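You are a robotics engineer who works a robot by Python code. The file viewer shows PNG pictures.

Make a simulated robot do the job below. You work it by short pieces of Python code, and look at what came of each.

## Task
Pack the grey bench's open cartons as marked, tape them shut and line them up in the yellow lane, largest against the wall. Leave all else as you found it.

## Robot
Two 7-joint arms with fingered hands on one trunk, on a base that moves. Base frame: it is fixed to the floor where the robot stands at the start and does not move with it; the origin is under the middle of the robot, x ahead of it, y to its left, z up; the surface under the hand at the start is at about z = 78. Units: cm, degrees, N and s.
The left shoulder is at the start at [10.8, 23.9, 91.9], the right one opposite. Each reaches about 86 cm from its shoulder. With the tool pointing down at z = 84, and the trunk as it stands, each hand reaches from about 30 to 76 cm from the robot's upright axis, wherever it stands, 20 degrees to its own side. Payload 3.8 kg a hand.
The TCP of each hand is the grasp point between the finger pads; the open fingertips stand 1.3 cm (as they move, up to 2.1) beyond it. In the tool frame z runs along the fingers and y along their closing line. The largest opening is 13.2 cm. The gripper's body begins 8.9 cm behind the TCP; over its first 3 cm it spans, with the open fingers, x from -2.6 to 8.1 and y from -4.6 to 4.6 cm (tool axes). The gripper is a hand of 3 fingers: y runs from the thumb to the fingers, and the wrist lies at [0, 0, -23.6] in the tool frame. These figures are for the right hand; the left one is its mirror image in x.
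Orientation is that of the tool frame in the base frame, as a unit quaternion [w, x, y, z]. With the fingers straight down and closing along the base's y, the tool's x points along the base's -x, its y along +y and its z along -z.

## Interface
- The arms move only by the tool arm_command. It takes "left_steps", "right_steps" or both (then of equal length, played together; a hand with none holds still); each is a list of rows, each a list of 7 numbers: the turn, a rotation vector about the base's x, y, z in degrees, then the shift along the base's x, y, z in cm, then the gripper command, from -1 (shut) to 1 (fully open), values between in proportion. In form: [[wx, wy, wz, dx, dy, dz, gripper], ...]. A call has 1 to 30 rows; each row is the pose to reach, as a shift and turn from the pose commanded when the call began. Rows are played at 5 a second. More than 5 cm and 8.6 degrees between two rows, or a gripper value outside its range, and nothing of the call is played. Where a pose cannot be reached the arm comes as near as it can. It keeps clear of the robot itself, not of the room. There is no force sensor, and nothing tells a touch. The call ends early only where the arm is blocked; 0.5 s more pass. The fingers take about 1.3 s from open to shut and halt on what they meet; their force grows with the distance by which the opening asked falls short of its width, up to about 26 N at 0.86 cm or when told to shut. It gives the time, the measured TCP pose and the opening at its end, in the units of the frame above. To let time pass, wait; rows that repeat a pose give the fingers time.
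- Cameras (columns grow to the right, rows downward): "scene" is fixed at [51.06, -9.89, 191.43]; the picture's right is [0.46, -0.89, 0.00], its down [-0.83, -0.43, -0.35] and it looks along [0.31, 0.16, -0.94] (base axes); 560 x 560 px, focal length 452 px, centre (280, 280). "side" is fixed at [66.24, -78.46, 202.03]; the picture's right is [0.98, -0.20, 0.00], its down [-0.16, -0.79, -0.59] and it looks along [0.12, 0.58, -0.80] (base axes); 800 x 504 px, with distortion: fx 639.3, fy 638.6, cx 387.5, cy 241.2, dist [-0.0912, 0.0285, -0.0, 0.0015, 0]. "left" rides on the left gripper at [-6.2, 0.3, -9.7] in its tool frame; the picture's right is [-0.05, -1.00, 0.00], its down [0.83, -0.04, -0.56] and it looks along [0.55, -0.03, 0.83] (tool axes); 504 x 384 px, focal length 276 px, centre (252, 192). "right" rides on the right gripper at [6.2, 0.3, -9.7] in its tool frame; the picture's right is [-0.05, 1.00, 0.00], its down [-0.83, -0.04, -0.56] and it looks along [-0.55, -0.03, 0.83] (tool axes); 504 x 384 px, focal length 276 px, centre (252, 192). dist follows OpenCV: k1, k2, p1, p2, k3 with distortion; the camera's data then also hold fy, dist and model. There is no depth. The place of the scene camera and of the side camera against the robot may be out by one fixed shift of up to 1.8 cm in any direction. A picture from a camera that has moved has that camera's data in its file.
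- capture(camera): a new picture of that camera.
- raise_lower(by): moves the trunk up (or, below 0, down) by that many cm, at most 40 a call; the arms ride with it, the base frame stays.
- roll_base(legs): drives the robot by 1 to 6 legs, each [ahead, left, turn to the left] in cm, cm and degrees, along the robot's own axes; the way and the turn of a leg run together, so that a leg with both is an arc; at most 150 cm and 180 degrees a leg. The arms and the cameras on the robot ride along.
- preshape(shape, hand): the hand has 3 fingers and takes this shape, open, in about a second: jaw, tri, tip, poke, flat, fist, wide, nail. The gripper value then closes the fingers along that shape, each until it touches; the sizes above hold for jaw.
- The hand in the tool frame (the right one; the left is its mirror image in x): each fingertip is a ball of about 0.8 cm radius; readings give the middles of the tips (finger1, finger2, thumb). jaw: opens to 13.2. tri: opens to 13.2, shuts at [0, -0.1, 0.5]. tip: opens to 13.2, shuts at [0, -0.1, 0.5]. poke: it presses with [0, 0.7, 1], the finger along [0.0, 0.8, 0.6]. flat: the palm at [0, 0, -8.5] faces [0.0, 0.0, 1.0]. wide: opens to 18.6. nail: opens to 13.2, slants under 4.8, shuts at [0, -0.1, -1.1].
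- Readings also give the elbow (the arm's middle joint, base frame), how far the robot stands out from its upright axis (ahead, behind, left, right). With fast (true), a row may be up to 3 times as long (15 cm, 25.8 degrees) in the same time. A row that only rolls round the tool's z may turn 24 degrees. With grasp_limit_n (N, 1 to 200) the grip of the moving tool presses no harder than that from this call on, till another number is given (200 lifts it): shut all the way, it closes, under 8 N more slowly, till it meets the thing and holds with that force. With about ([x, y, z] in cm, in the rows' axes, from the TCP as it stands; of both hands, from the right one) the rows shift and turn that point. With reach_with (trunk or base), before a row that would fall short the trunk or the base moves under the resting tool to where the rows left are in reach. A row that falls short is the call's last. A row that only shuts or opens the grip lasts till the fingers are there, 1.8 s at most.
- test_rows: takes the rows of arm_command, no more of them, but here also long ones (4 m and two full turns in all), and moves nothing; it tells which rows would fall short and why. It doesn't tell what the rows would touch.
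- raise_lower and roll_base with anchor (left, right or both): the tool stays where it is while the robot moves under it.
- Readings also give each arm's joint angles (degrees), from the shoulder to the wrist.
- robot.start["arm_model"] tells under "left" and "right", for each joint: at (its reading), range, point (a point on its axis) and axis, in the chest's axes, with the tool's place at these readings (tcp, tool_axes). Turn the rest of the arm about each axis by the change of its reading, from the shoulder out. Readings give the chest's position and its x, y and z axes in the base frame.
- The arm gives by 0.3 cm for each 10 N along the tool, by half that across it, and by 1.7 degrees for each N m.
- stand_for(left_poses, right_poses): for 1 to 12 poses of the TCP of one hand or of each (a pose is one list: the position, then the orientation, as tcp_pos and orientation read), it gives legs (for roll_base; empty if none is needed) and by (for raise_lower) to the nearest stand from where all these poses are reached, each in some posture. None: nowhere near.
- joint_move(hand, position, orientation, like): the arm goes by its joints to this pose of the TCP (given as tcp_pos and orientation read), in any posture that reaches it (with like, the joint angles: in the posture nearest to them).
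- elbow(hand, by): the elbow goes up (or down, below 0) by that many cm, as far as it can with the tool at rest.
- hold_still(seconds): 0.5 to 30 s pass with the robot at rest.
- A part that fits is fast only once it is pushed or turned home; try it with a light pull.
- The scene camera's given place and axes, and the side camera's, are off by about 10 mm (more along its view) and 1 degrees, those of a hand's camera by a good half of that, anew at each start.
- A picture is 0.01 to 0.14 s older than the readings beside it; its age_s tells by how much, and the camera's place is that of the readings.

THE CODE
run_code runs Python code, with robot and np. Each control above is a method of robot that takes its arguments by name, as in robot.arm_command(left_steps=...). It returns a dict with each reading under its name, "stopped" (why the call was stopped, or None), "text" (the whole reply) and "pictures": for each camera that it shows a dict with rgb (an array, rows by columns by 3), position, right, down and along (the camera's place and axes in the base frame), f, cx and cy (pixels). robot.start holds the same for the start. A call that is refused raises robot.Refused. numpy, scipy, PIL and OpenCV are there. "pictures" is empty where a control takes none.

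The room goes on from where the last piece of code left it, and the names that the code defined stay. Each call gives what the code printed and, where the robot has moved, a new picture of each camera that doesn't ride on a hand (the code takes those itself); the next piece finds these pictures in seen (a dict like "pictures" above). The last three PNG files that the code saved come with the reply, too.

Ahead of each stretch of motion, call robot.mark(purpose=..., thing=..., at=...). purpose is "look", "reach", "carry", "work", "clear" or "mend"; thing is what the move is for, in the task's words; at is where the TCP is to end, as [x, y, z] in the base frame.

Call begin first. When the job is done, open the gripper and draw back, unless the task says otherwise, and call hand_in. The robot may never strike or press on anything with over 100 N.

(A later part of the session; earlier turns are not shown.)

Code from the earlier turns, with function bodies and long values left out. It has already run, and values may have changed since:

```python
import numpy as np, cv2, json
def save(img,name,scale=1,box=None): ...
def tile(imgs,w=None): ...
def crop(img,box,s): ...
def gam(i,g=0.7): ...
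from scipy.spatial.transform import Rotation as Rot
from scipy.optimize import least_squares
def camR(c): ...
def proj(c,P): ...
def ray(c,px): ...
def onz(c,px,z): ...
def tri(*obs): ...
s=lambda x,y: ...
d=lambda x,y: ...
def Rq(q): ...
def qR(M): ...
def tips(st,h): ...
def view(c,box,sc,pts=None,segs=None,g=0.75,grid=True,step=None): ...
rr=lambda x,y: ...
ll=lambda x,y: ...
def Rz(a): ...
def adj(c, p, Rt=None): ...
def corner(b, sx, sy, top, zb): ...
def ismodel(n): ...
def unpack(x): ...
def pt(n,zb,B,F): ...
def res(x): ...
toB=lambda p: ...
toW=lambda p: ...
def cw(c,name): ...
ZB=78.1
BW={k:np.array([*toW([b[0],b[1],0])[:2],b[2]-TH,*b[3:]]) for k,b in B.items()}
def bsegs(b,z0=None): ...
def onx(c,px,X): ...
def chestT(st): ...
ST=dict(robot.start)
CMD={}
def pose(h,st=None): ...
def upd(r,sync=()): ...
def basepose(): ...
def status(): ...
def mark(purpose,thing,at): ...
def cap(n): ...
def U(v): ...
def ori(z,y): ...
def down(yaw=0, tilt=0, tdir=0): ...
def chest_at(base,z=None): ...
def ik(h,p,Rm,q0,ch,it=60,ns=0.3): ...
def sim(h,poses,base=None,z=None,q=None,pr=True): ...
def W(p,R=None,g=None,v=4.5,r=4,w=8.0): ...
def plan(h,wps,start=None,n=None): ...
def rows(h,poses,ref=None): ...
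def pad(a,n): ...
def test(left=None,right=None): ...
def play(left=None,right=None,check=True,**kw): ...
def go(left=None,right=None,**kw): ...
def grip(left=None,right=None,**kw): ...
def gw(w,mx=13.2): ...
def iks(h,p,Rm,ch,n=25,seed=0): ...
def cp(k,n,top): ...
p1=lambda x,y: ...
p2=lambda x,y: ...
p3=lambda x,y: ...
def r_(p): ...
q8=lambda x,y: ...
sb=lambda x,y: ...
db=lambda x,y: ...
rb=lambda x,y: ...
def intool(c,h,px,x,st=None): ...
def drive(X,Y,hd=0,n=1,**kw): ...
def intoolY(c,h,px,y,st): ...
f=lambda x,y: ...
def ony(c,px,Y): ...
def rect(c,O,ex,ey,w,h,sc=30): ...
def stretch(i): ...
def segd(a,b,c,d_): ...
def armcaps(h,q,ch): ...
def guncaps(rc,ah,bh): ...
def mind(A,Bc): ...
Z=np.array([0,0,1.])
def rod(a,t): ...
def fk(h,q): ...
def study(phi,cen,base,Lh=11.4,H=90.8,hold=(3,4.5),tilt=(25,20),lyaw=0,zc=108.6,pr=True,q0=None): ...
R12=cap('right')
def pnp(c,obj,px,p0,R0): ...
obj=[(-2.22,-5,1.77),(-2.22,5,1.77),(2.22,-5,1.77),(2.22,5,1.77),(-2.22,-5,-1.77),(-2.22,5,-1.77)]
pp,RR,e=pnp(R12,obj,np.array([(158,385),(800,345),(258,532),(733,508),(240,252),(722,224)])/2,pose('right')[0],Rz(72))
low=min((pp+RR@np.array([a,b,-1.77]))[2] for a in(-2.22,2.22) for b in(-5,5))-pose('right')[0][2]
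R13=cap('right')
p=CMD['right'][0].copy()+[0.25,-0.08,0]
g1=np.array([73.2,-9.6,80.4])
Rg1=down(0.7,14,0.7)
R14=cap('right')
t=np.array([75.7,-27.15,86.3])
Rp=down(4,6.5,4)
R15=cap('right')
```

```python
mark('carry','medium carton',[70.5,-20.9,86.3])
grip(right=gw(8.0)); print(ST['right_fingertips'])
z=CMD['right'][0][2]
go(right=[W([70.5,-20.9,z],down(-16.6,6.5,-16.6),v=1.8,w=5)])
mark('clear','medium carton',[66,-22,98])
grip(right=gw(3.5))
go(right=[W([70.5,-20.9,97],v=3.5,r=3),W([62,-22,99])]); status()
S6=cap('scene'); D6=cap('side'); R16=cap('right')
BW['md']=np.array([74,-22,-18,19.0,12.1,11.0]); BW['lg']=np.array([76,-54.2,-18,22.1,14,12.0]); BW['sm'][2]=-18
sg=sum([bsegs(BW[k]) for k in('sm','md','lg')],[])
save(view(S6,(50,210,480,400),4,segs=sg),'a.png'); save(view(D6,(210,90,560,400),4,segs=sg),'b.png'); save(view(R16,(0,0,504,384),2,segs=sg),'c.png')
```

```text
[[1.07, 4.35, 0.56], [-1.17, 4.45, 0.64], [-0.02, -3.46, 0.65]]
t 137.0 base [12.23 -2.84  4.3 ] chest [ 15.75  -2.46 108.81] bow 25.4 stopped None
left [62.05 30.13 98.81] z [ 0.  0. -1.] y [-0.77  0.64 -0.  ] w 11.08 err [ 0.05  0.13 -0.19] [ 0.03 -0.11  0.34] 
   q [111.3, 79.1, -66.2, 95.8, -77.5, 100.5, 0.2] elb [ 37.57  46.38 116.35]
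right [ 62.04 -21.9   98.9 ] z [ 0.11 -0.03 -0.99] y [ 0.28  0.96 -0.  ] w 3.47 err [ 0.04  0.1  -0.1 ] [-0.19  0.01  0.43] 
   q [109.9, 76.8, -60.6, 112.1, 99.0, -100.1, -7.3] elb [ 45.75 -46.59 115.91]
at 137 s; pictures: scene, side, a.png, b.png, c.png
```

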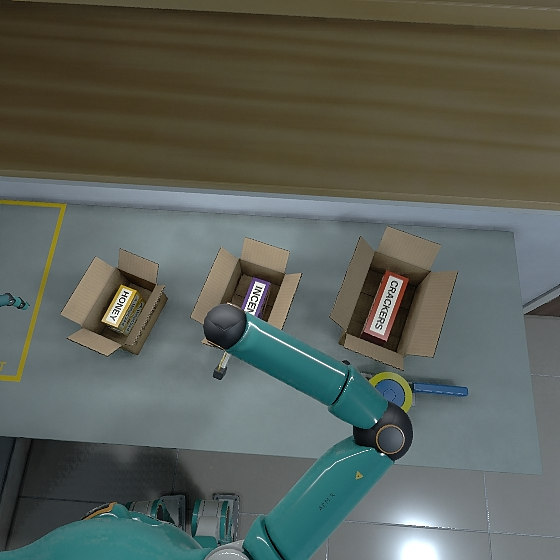

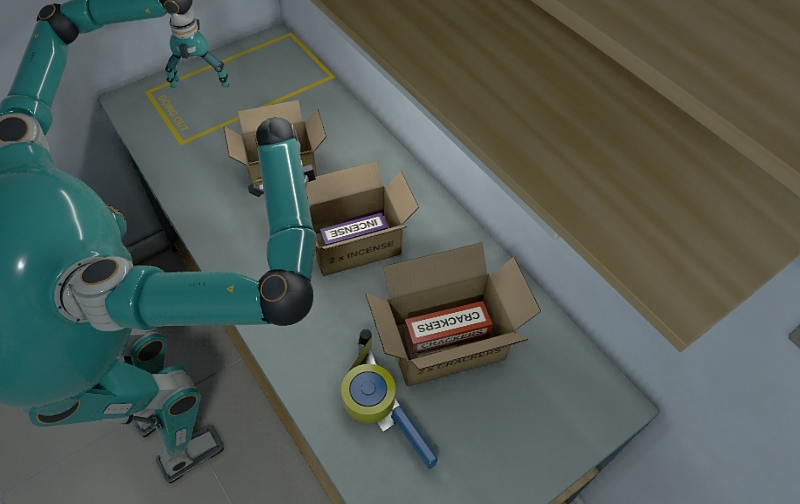

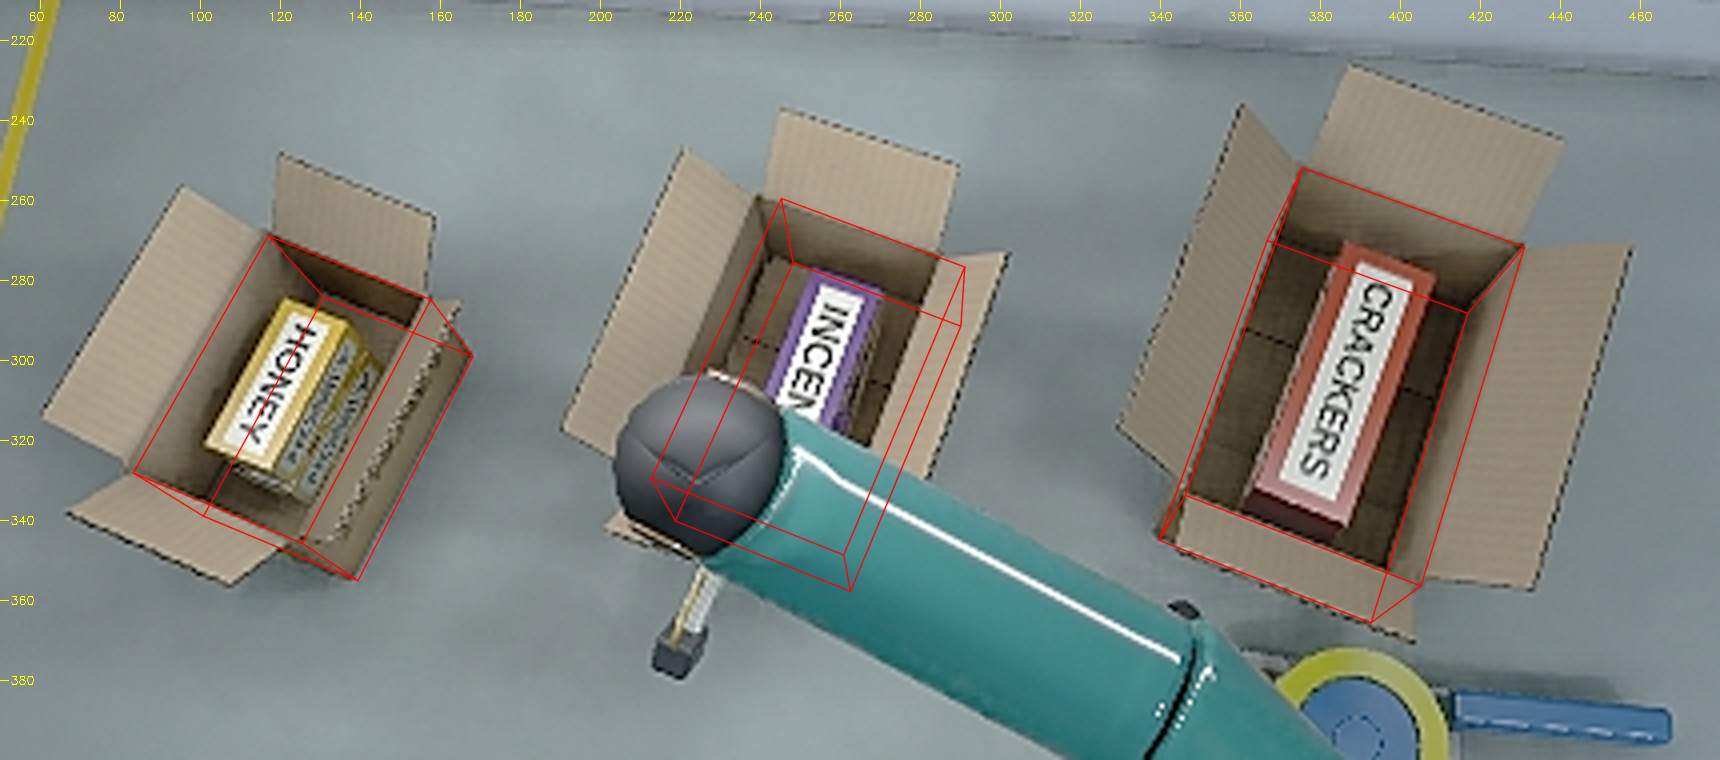

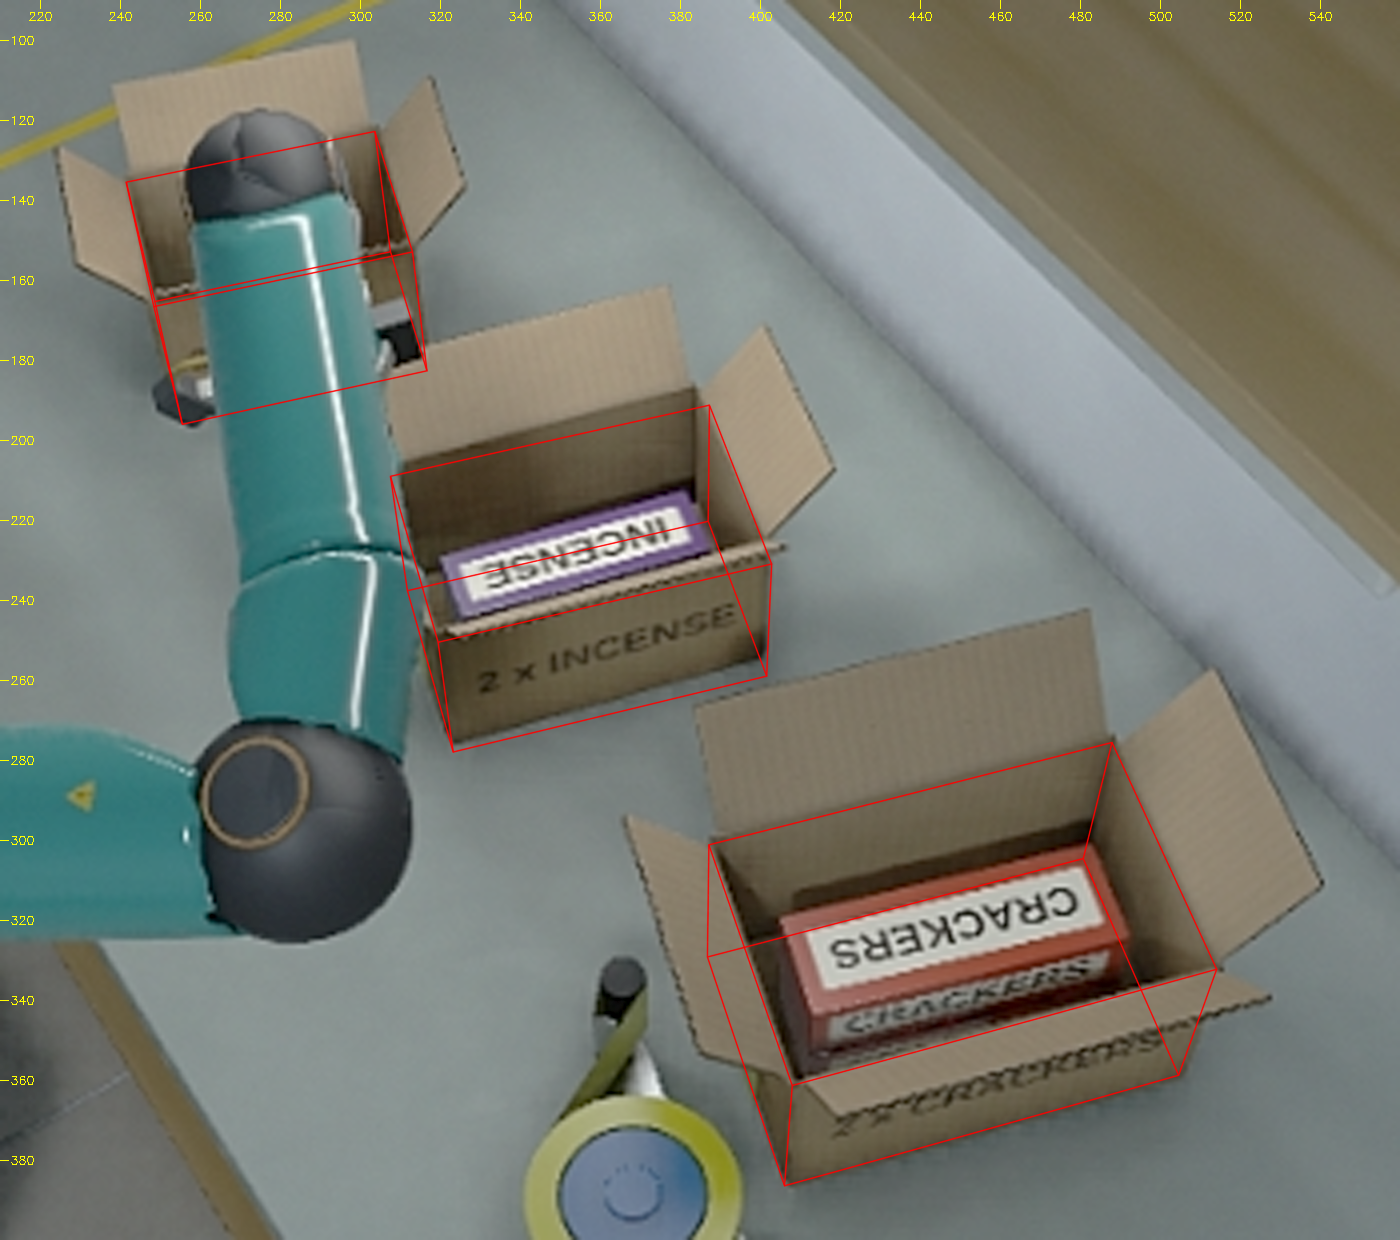

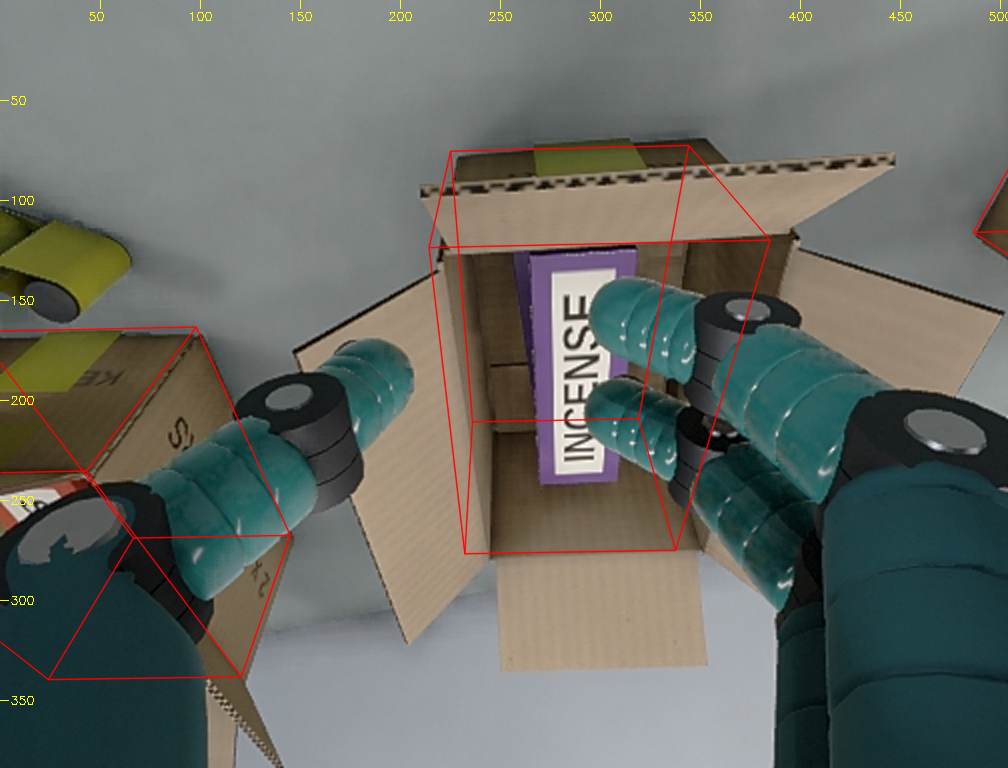

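```python
DIM={'sm':(16.0,11.0,11.0),'md':(19.0,12.0,11.0),'lg':(22.0,14.0,12.0)}
CP={}
def cframe(k):
    x,y,a=CP[k]; et=-Rz(a)[:,0]; return np.array([x,y,0.]),et,np.cross(et,Z)
def cpt(k,s_,l,z,P=None):
    x,y,a=CP[k] if P is None else P; et=-Rz(a)[:,0]; return np.array([x,y,0.])+s_*et+l*np.cross(et,Z)+Z*z
def cfit(k,obs,P0):
    def r_(P): return np.concatenate([(proj(c,cpt(k,*loc,P))[0]-np.array(px))*np.linalg.norm(cpt(k,*loc,P)-c['position'])/c['f'] for c,loc,px in obs])
    so=least_squares(r_,P0,loss='soft_l1',f_scale=0.15); print(k,so.x,'res cm',so.fun); CP[k]=so.x; return so.x
def csegs(k,closed=False,t=0.33):
    L_,W_,H_=DIM[k]
    if closed: return bsegs([*CP[k],L_+2*t,W_+2*t,H_+0.5])
    return bsegs([*CP[k],L_,W_,H_])
a=lambda x,y:(50+x/4,210+y/4); b=lambda x,y:(210+x/4,90+y/4)
cfit('md',[(R16,(9.5,-6,89.1),(445/2,250/2)),(R16,(9.5,6,89.1),(793/2,238/2)),(R16,(-9.5,-6,89.1),(492/2,558/2)),(R16,(-9.5,6,89.1),(700/2,550/2)),(R16,(9.83,6.33,78.1),(706/2,139/2)),(R16,(9.83,-6.33,78.1),(457/2,157/2)),(S6,(-9.5,6,89.1),a(760,195)),(D6,(-9.5,6,89.1),b(694,388))],[74,-21,-18])
CP['sm']=np.array([71.05,9.0,-18]); CP['lg']=np.array([76,-54.1,-17.7])
sg=sum([csegs(k) for k in CP],[])
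save(view(S6,(50,210,480,400),4,segs=sg),'a.png'); save(view(R16,(0,0,504,384),2,segs=sg),'c.png')
print(tri((R16,(499/2,670/2)),(S6,a(958,165)),(D6,b(835,467))),tri((R16,(707/2,665/2)),(S6,a(781,108)),(D6,b(765,326))),tri((R16,(1003/2,314/2)),(S6,a(562,428))),tri((R16,(408/2,643/2)),(S6,a(1008,252)),(D6,b(785,547))))
print(cpt('md',-9.67,0,0),cpt('md',9.67,0,0))
```

```text
md [ 74.49 -21.07 -15.39] res cm [ 0.11  0.32 -0.3  -0.04 -0.05 -0.05  0.01 -0.1   0.06 -0.19 -0.03 -0.19 -0.04 -0.21  0.38 -0.03]
(array([ 85.71, -30.07,  93.86]), [0.1, 0.13, 0.04]) (array([ 88.71, -19.23,  93.85]), [0.13, 0.07, 0.18]) (array([68.07, -8.96, 94.35]), [0.05, 0.05]) (array([ 80.22, -33.16,  94.2 ]), [0.11, 0.05, 0.15])
[ 83.82 -23.64   0.  ] [ 65.17 -18.51   0.  ]
at 137 s; pictures: a.png, c.png
```

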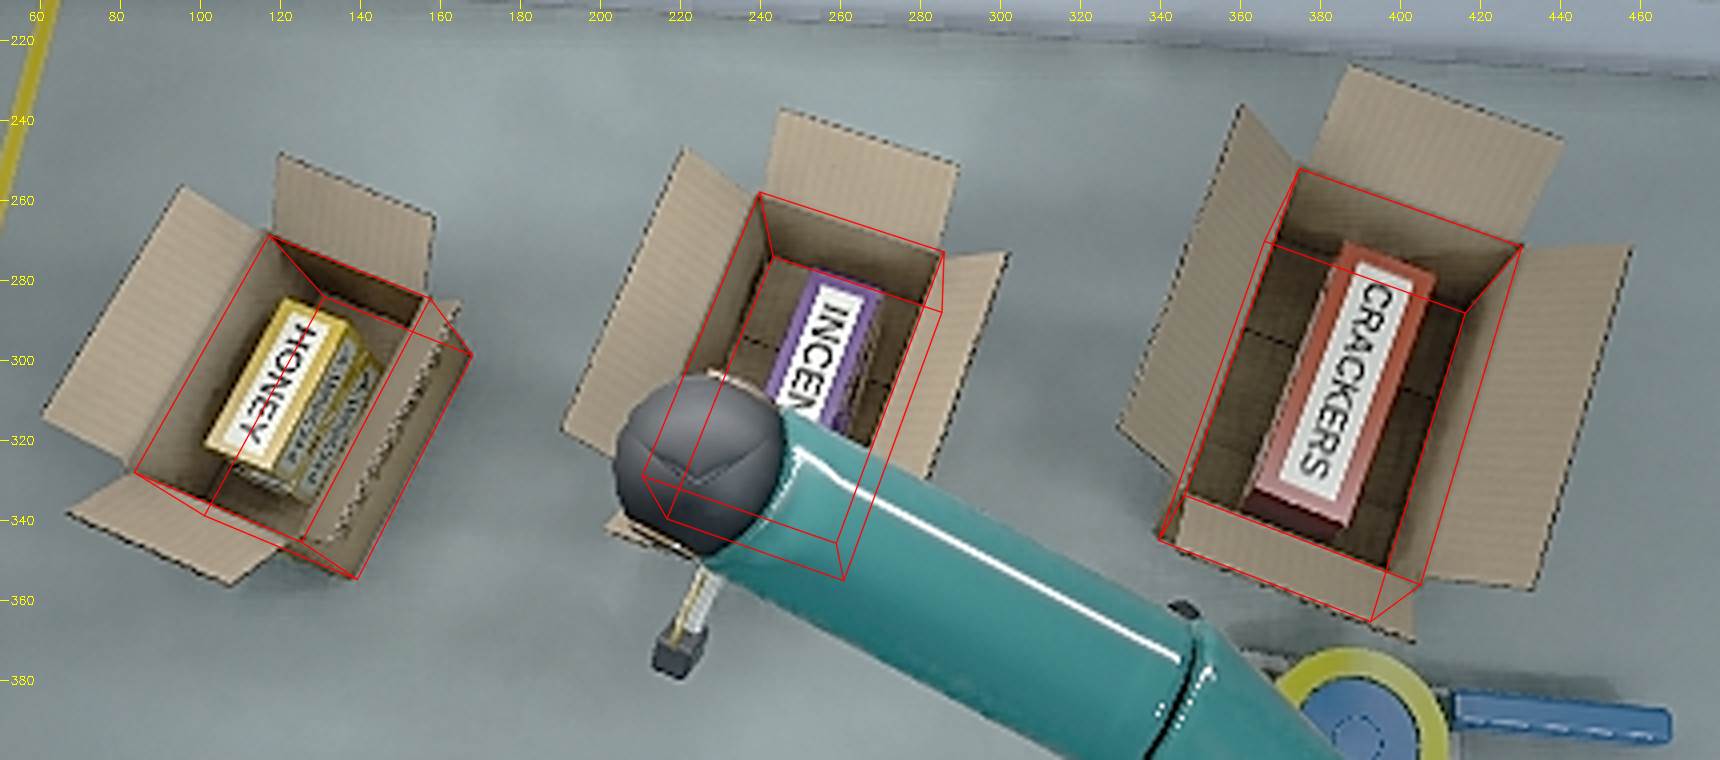

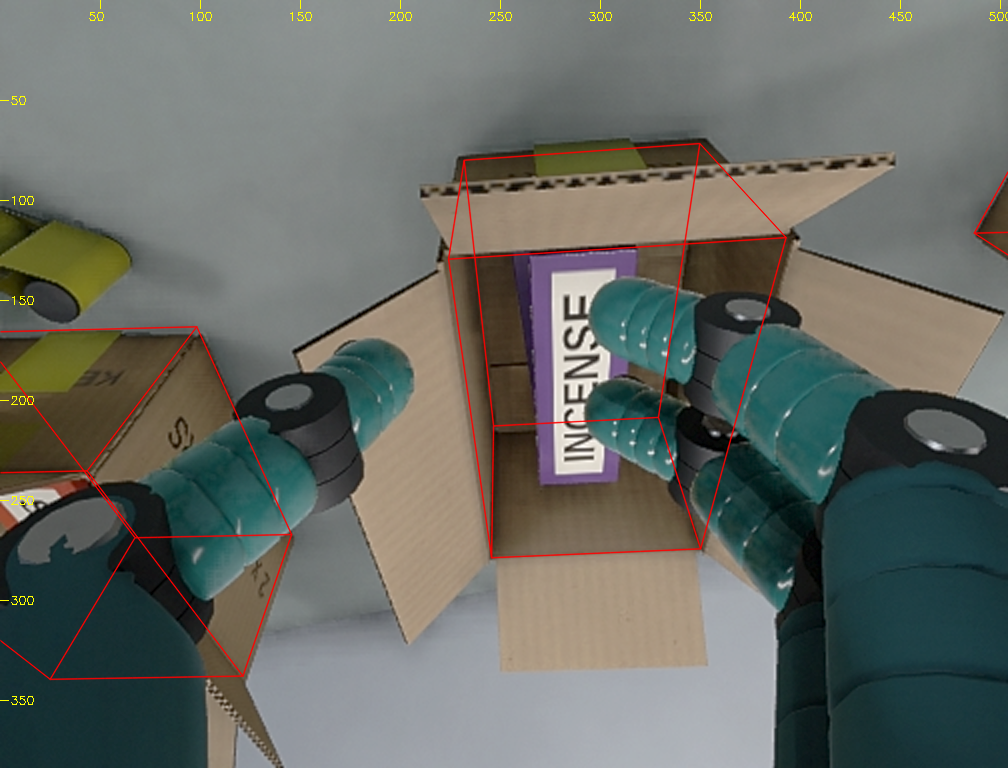

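```python
TIPS0=np.array([[1.2,0.8,0.5],[-1.2,0.8,0.5],[0,-0.9,0.4]])
def foldpt(Hc,dv,Lf,th,Rm,dd=1.5,gap=0,tp=TIPS0,rho=1.0):
    u=-Rm[:,2]; lam=np.arctan2(u@dv,u[2]); t=np.radians(th)
    f=np.sin(t)*dv+np.cos(t)*Z; a=max(t,lam); fa=np.sin(a)*dv+np.cos(a)*Z; n=np.cos(a)*dv-np.sin(a)*Z
    off=tp@Rm.T; w=np.exp((off@n-(off@n).max())/0.25); w/=w.sum(); o=w@off
    o=o+n*((off@n).max()-o@n); ax=np.cross(dv,Z); o=o-ax*(o@ax)
    return Hc+Lf*f-dd*fa-(rho+gap)*n-o
def lean(k,a_t,a_z,ydir):
    # wrist displaced toward +et by a_t deg and +ez by a_z deg
    c,et,ez=cframe(k); return ori(-(Z+et*np.tan(np.radians(a_t))+ez*np.tan(np.radians(a_z))),ydir)
def minor(k,sgn,Rm,ths,lat=0,dd=1.5):
    L_,W_,H_=DIM[k]; c,et,ez=cframe(k); Hc=cpt(k,sgn*(L_/2+0.16),lat,ZB+H_); dv=-sgn*et
    return [foldpt(Hc,dv,W_/2-0.1,t,Rm,dd) for t in ths]
k='md'; c,et,ez=cframe(k)
Rr=lean(k,18,-22,ez); Rl=lean(k,10,22,ez)
ths=[-46,-25,-5,15,35,55,75,90,103]
pr=minor(k,-1,Rr,ths,-0.5); pl=minor(k,1,Rl,ths,0.5)
for a_,b_ in zip(pr,pl): print(np.round([(a_-c)@et,a_[2],(b_-c)@et,b_[2]],1))
ch=chestT(ST)
for i in(0,4,8):
    qr=sim('right',[(pr[i],Rr)]); ql=sim('left',[(pl[i],Rl)]); print(mind(armcaps('right',qr,ch),armcaps('left',ql,ch)))
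mark('reach','medium carton short flaps',pr[0])
go(right=[W(pr[0]+[-1,0,6],Rr,-1,r=2.5),W(pr[0],v=2.5)],left=[W(pl[0]+et*1+[0,0,6],Rl,-1,r=2.5),W(pl[0],v=2.5)]); status()
L15=cap('left');R17=cap('right'); save(tile([view(L15,(0,0,504,384),1.8),view(R17,(0,0,504,384),1.8)]),'a.png')
```

```text
[-16.4  92.6  15.9  92.1]
[-14.7  93.9  14.2  93.3]
[-12.7  94.4  12.4  93.9]
[-10.6  94.2  10.8  94.1]
[-9.  93.8  9.3 93.8]
[-7.6 93.   7.9 93. ]
[-6.4 91.8  6.3 91.9]
[-5.5 90.8  4.6 91.1]
[-5.  89.8  4.2 90.1]
  r [ 90.18 -25.91  92.63] err 0.0 [104  55 -59  44  91 -72 -63] elb [ 52 -38 110]
  l [ 59.26 -16.36  92.08] err 0.0 [116  27 -70  89 -88  71 -25] elb [ 51  22 111]
(np.float64(16.1), 'fore', 'palm')
  r [ 83.07 -23.95  93.83] err 0.0 [ 99  68 -59  76  90 -71 -43] elb [ 48 -45 111]
  l [ 65.69 -18.13  93.82] err 0.0 [119  20 -68  67 -84  74 -39] elb [ 51  18 112]
(np.float64(6.4), 'cam', 'knuck')
  r [ 79.22 -22.89  89.77] err 0.0 [ 94  73 -60  89  87 -65 -35] elb [ 46 -47 109]
  l [ 70.62 -19.49  90.05] err 0.0 [118  10 -68  45 -84  73 -54] elb [ 50  13 110]
(np.float64(0.4), 'cam', 'knuck')
t 140.3 base [12.23 -2.84  4.3 ] chest [ 15.8   -2.54 108.74] bow 25.4 stopped None
left [ 59.35 -16.22  92.28] z [ 0.06 -0.4  -0.91] y [ 0.31  0.88 -0.36] w 0.0 err [0.09 0.14 0.2 ] [-0.02 -0.06  0.01] 
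   q [113.4, 26.5, -66.3, 88.9, -90.7, 74.2, -25.2] elb [ 51.33  22.16 109.54]
right [ 90.15 -25.79  92.76] z [ 0.37  0.27 -0.89] y [0.14 0.93 0.34] w 0.0 err [-0.02  0.12  0.13] [-0.19 -0.06 -0.09] 
   q [103.5, 54.9, -57.2, 45.5, 89.4, -72.7, -61.6] elb [ 52.31 -37.99 109.61]
at 142 s; pictures: scene, side, a.png
```

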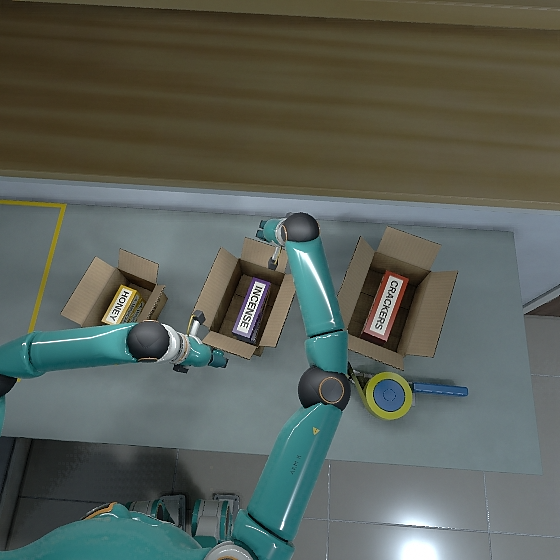

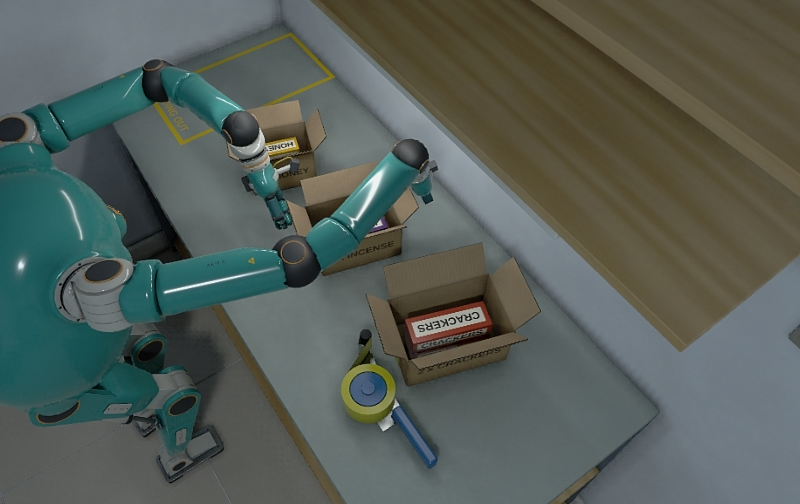

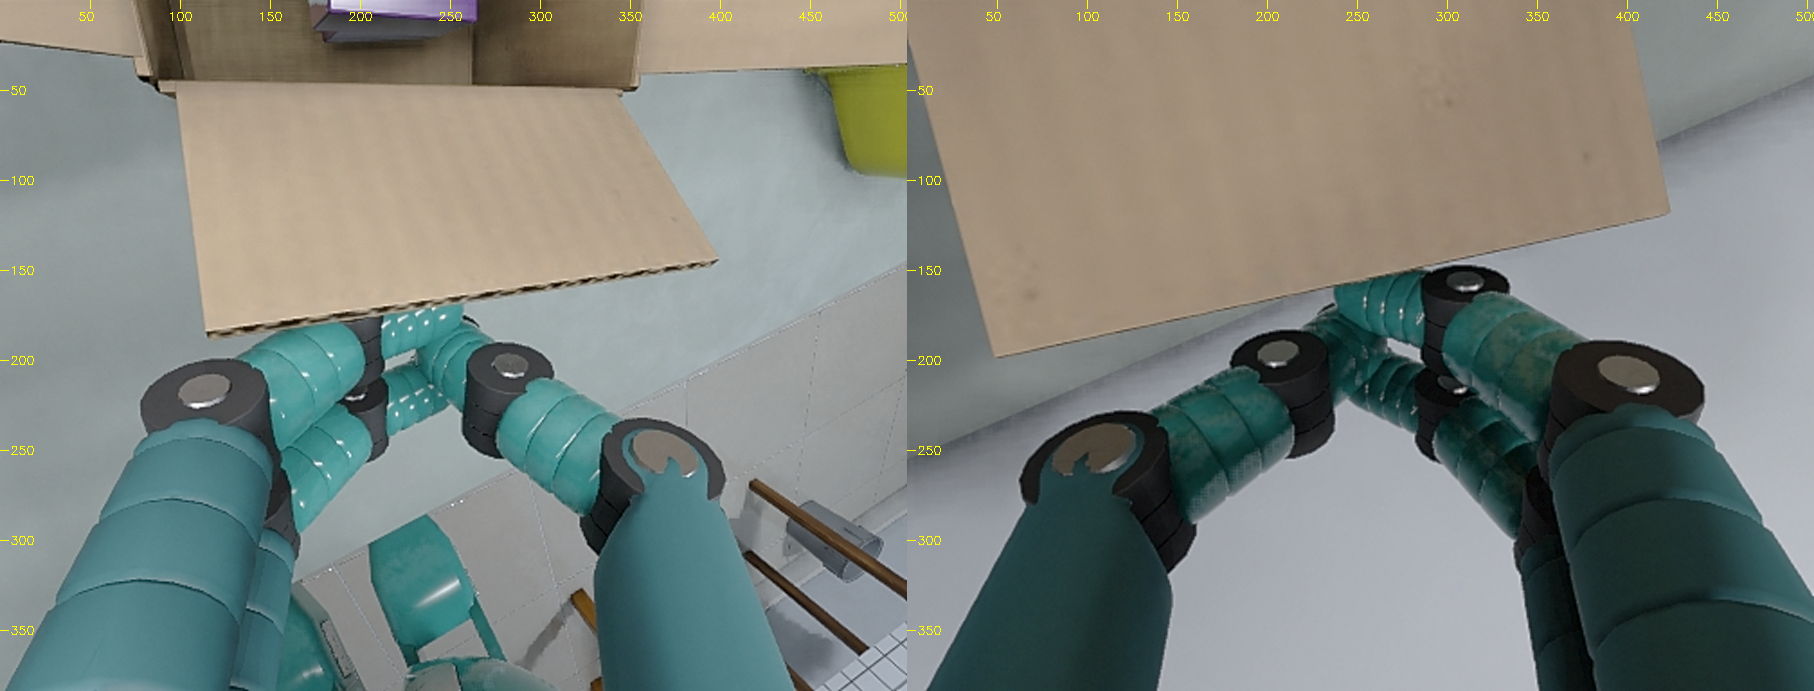

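```python
def minorpath(k,sgn,ths,lt,lz,lat,dd=1.5):
    c,et,ez=cframe(k); out=[]; n=len(ths)
    for i,t in enumerate(ths):
        u=i/(n-1); Rm=lean(k,lt[0]+(lt[1]-lt[0])*u,lz,ez)
        out.append((minor(k,sgn,Rm,[t],lat[0]+(lat[1]-lat[0])*u,dd)[0],Rm))
    return out
pr=minorpath(k,-1,ths,(18,4),-22,(-0.5,-1.3)); pl=minorpath(k,1,ths,(10,8),22,(0.5,1.3))
for i in(6,8):
    qr=sim('right',[pr[i]]); ql=sim('left',[pl[i]]); print(mind(armcaps('right',qr,ch),armcaps('left',ql,ch)))
mark('work','medium carton short flaps',pr[-1][0])
play(right=[(p,Rm,-1) for p,Rm in pr[1:]],left=[(p,Rm,-1) for p,Rm in pl[1:]]); status()
L16=cap('left');R18=cap('right'); save(tile([view(L16,(0,0,504,384),1.8,segs=csegs('md')),view(R18,(0,0,504,384),1.8,segs=csegs('md'))]),'a.png')
```

```text
r [ 80.13 -23.76  91.75] err 0.0 [ 97  67 -57  73  97 -77 -44] elb [ 48 -45 109]
  l [ 68.64 -18.32  91.94] err 0.0 [118  15 -68  55 -83  75 -48] elb [ 50  15 111]
(np.float64(4.2), 'cam', 'knuck')
  r [ 78.88 -23.63  89.75] err 0.0 [ 95  67 -56  73  99 -78 -44] elb [ 48 -45 108]
  l [ 70.84 -18.72  90.02] err 0.0 [118  10 -68  42 -82  75 -56] elb [ 50  12 110]
(np.float64(3.3), 'cam', 'knuck')
t 144.6 base [12.23 -2.84  4.3 ] chest [ 15.78  -2.53 108.72] bow 25.4 stopped None
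left [ 70.65 -18.54  90.26] z [ 0.02 -0.39 -0.92] y [ 0.29  0.88 -0.37] w 0.0 err [-0.2   0.18  0.24] [-0.04  0.09  0.07] 
   q [117.1, 10.0, -64.9, 43.3, -85.1, 76.2, -54.7] elb [ 49.81  12.54 109.61]
right [ 78.61 -23.46  89.87] z [ 0.16  0.34 -0.93] y [0.22 0.9  0.37] w 0.0 err [-0.27  0.17  0.12] [-0.22 -0.22  0.16] 
   q [94.6, 67.5, -56.2, 74.3, 98.5, -77.7, -43.9] elb [ 48.12 -45.06 108.37]
at 146 s; pictures: scene, side, a.png
```

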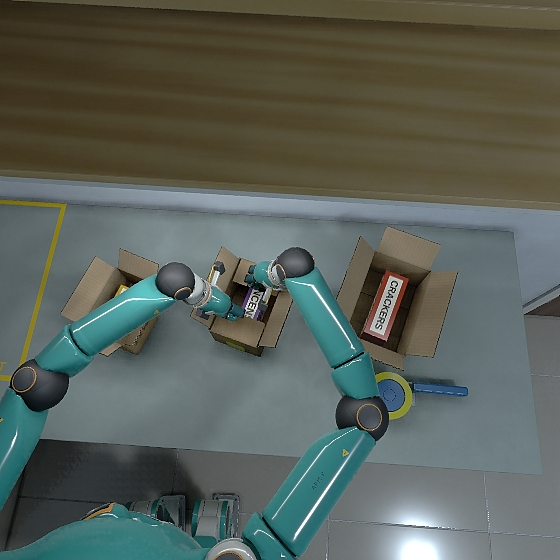

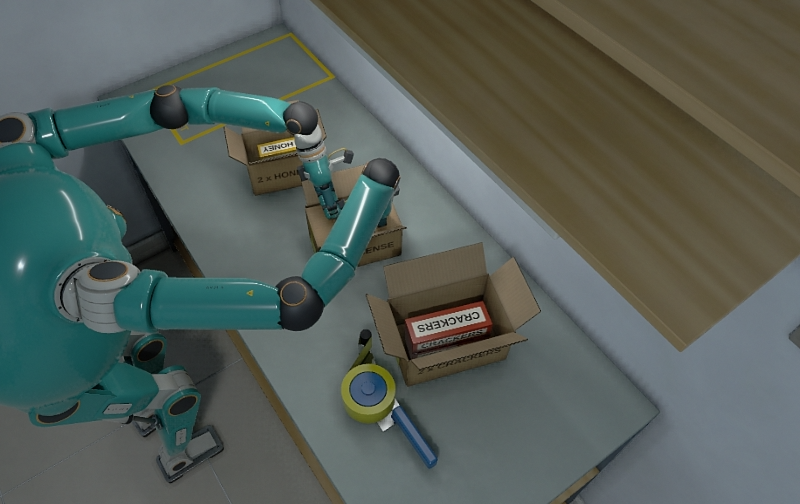

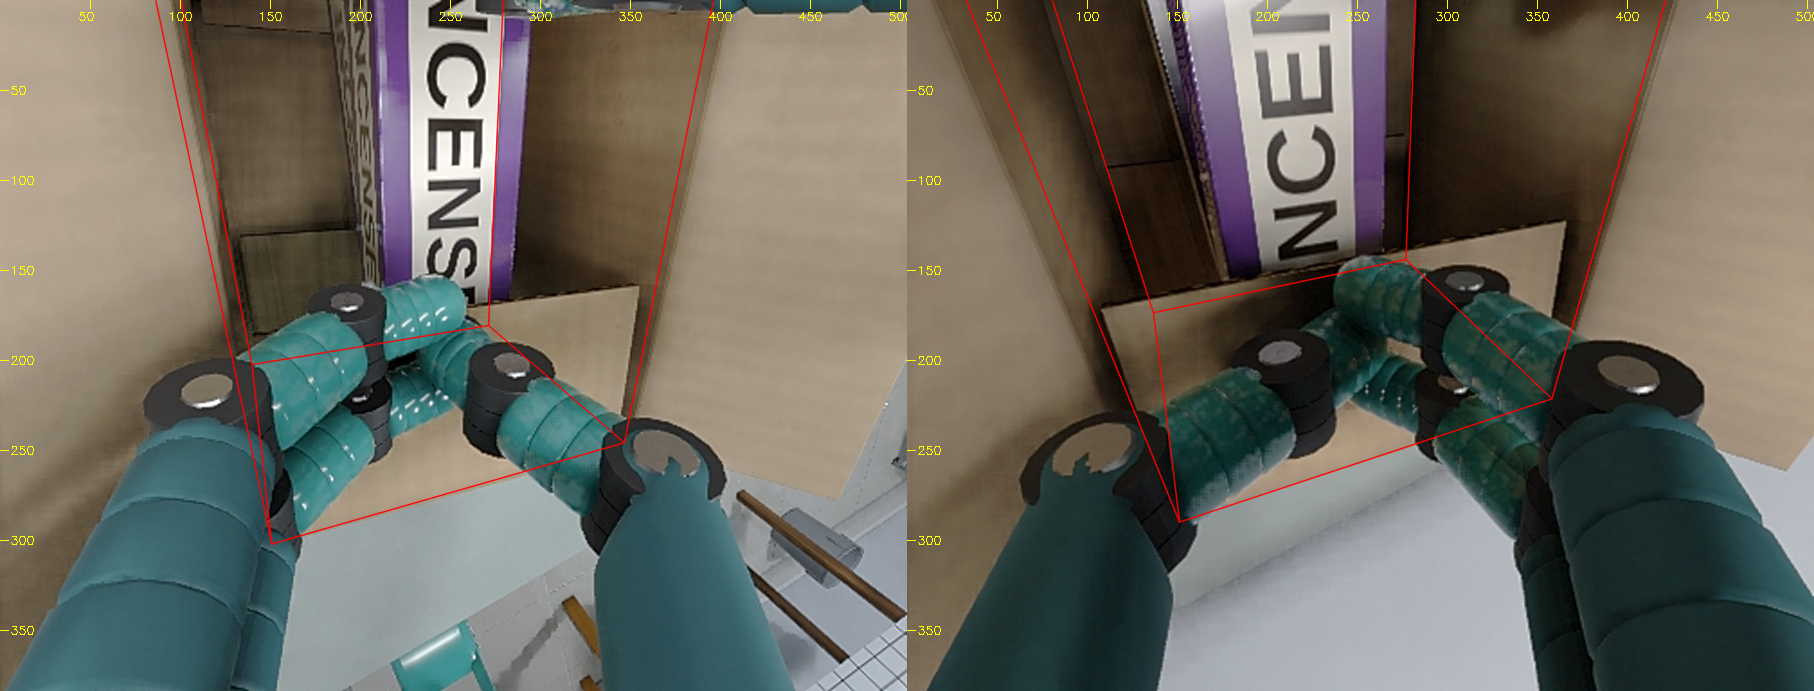

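```python
Rr=lean(k,8,-32,ez); Rl=lean(k,14,32,ez)
pr0=cpt(k,0,-12.5,98); pl0=cpt(k,3,12.5,98)
mark('reach','medium carton long flaps',pr0)
go(right=[W(CMD['right'][0]+[0,0,7]-ez*1,r=3),W(pr0,Rr)],left=[W(CMD['left'][0]+[0,0,7]+ez*1,r=3),W(pl0,Rl)]); status()
L17=cap('left');R19=cap('right');S7=cap('scene');D7=cap('side')
save(tile([view(L17,(0,0,504,384),1.8,segs=csegs('md')),view(R19,(0,0,504,384),1.8,segs=csegs('md'))]),'a.png')
save(tile([view(S7,(180,230,320,370),5.5),view(D7,(290,150,430,290),5.5)]),'b.png')
```

```text
t 148.9 base [12.23 -2.84  4.3 ] chest [ 15.81  -2.54 108.7 ] bow 25.5 stopped None
left [74.83 -7.9  97.96] z [ 0.06 -0.55 -0.83] y [ 0.34  0.79 -0.5 ] w 0.0 err [-0.09  0.33 -0.04] [0.16 0.09 0.21] 
   q [113.5, 29.4, -56.6, 56.0, -79.3, 77.8, -63.0] elb [ 51.21  23.55 110.82]
right [ 71.29 -32.75  98.16] z [ 0.26  0.47 -0.84] y [0.16 0.84 0.52] w 0.0 err [0.11 0.38 0.16] [-0.22 -0.02 -0.17] 
   q [84.8, 93.7, -47.9, 90.4, 118.0, -71.9, -53.6] elb [ 37.3  -53.72 113.41]
at 151 s; pictures: scene, side, a.png, b.png
```

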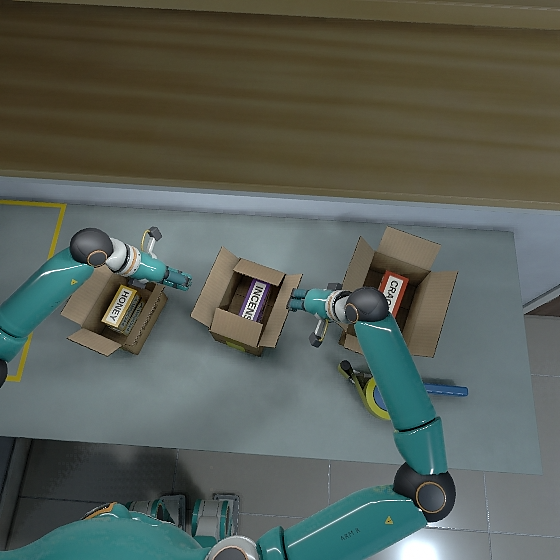

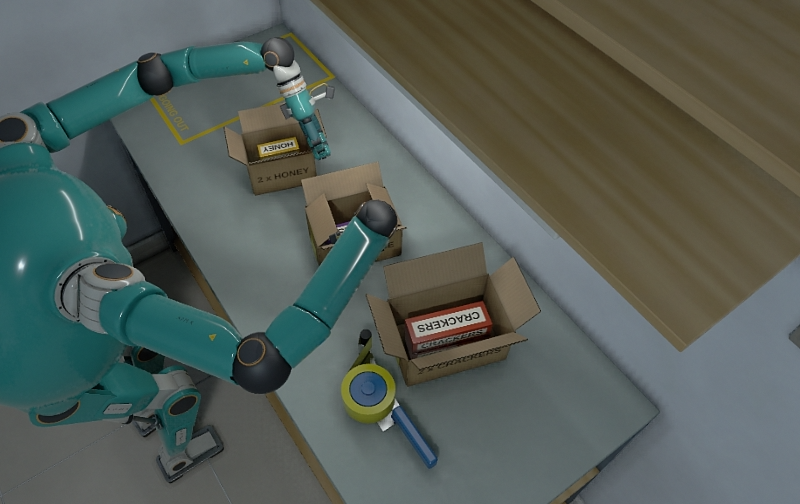

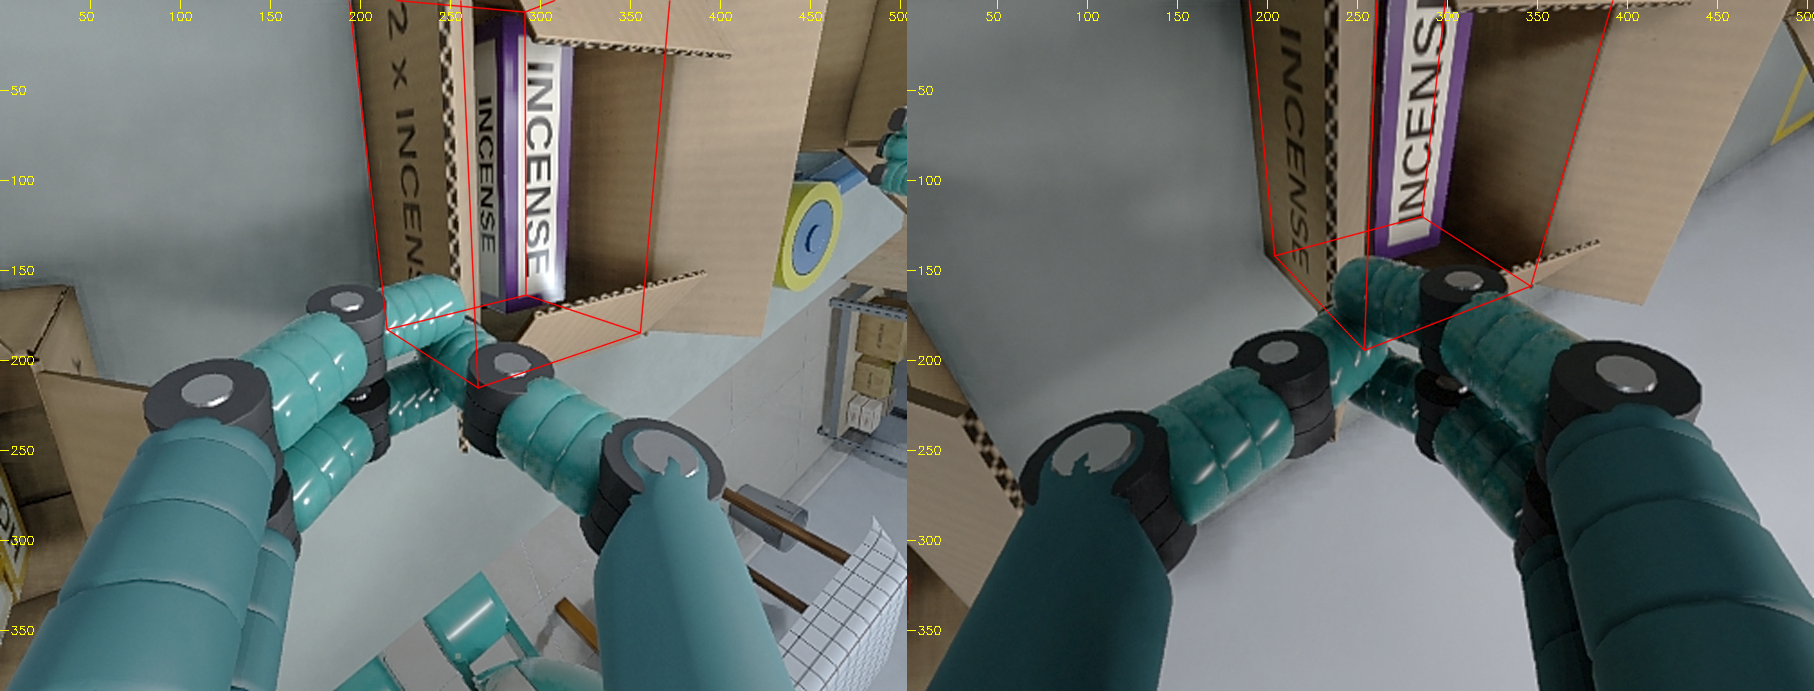

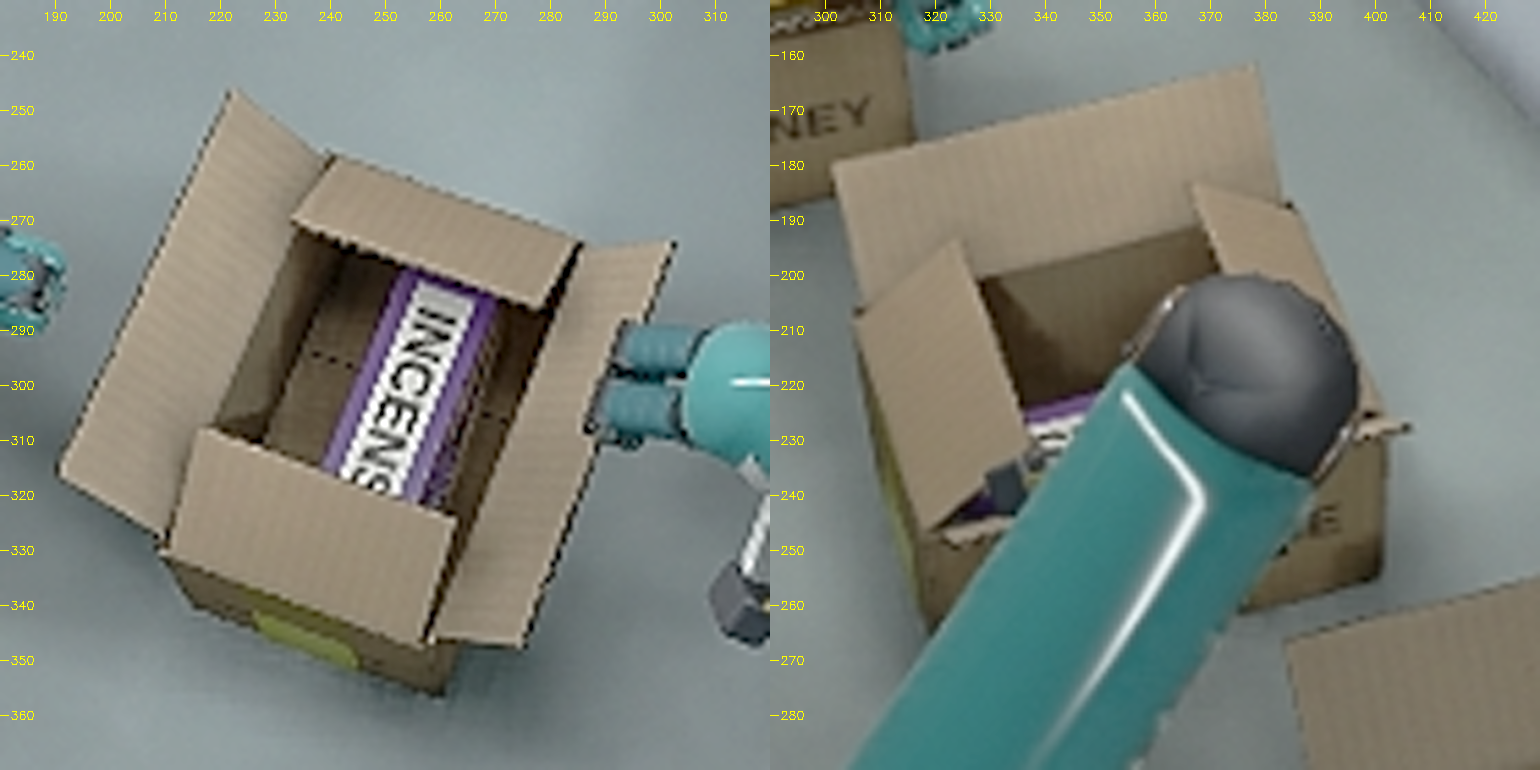

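```python
def loc(k,P):
    c,et,ez=cframe(k); P=np.array(P); return np.array([(P-c)@et,(P-c)@ez,P[2]])
a=lambda x,y:(180+x/5.5,230+y/5.5); b=lambda x,y:(290+(x-770)/5.5,150+y/5.5); l=lambda x,y:(x/1.8,y/1.8); r_=lambda x,y:((x-907)/1.8,y/1.8)
for n,o in[('farL',[(S7,a(291,218)),(D7,b(1191,183)),(L17,l(527,35))]),('farR',[(S7,a(540,308)),(L17,l(731,53))]),('nearL',[(S7,a(198,428)),(D7,b(958,240)),(L17,l(535,318))]),('nearR',[(S7,a(458,519)),(L17,l(706,272))])]:
    X,e=tri(*o); q=loc('md',X); print(n,q,e,'angle from upright',np.degrees(np.arctan2(9.66-abs(q[0]),q[2]-89.1)))
```

```text
farL [-4.95  5.64 92.51] [0.08, 0.09, 0.17] angle from upright 54.08159238536591
farR [-4.68 -5.79 92.67] [0.2, 0.2] angle from upright 54.3335151658345
nearL [ 5.13  5.61 92.82] [0.23, 0.1, 0.22] angle from upright 50.67053488354895
nearR [ 5.18 -5.75 92.92] [0.18, 0.18] angle from upright 49.59622985220164
at 151 s; pictures: none, as the robot has not moved
```

```python
def foldpt2(Hc,dv,Lf,th,Rm,lam,dd=1.5,gap=0,tp=TIPS0,rho=1.0):
    t=np.radians(th); lam=np.radians(lam)
    f=np.sin(t)*dv+np.cos(t)*Z; a=max(t,lam); fa=np.sin(a)*dv+np.cos(a)*Z; n=np.cos(a)*dv-np.sin(a)*Z
    off=tp@Rm.T; w=np.exp((off@n-(off@n).max())/0.25); w/=w.sum(); o=w@off
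    o=o+n*((off@n).max()-o@n); ax=np.cross(dv,Z); o=o-ax*(o@ax)
    return Hc+Lf*f-dd*fa-(rho+gap)*n-o
def major(k,sgn,Rm,th,s_,dd=1.5,gap=0):
    L_,W_,H_=DIM[k]; c,et,ez=cframe(k)
    return foldpt2(cpt(k,s_,sgn*(W_/2+0.16),ZB+H_+0.33),-sgn*ez,W_/2+0.1,th,Rm,4,dd,gap)
tr=[-48,-30,-12,4,16]
pr=[major(k,-1,Rr,t,1) for t in tr]; pl=[major(k,1,Rl,t,1) for t in tr]
print([loc(k,p) for p in pr],[loc(k,p) for p in pl])
mark('work','medium carton long flaps',pr[-1])
go(right=[W(pr[0],v=3,r=0.5)]+[W(p,v=1.5,r=0.5) for p in pr[1:]],left=[W(pl[0],v=3,r=0.5)]+[W(p,v=1.5,r=0.5) for p in pl[1:]]); status()
print(ST['left_fingertips'],ST['right_fingertips'])
L17=cap('left');R19=cap('right');S7=cap('scene');D7=cap('side')
save(tile([view(L17,(0,0,504,384),1.8),view(R19,(0,0,504,384),1.8)]),'a.png')
save(tile([view(S7,(180,230,320,370),5.5),view(D7,(290,150,430,290),5.5)]),'b.png')
```

```text
[array([  1.  , -12.75,  92.1 ]), array([  1.  , -11.27,  93.3 ]), array([ 1.  , -9.48, 93.98]), array([ 1.  , -7.79, 94.1 ]), array([ 1.  , -6.83, 94.18])] [array([ 1.  , 12.77, 91.97]), array([ 1.  , 11.29, 93.18]), array([ 1.  ,  9.51, 93.86]), array([ 1.  ,  7.81, 93.98]), array([ 1.  ,  6.82, 94.04])]
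t 154.4 base [12.23 -2.84  4.3 ] chest [ 15.79  -2.54 108.7 ] bow 25.5 stopped None
left [ 75.4  -13.65  94.02] z [ 0.06 -0.55 -0.83] y [ 0.34  0.79 -0.5 ] w 0.0 err [ 0.06  0.58 -0.02] [0.2  0.19 0.18] 
   q [114.0, 19.3, -58.6, 45.6, -81.2, 73.5, -65.6] elb [ 51.    17.93 109.42]
right [ 71.59 -27.51  94.12] z [ 0.26  0.47 -0.84] y [0.16 0.84 0.52] w 0.0 err [-0.12 -0.11 -0.06] [-0.22 -0.02 -0.17] 
   q [82.9, 88.7, -48.5, 96.5, 111.2, -65.9, -45.5] elb [ 39.16 -53.15 111.14]
[[-1.1, 0.47, 0.58], [1.16, 0.39, 0.46], [-0.05, -0.03, 0.11]] [[1.2, -0.02, 0.33], [-1.27, 0.19, 0.38], [0.07, -0.38, 0.3]]
at 157 s; pictures: scene, side, a.png, b.png
```

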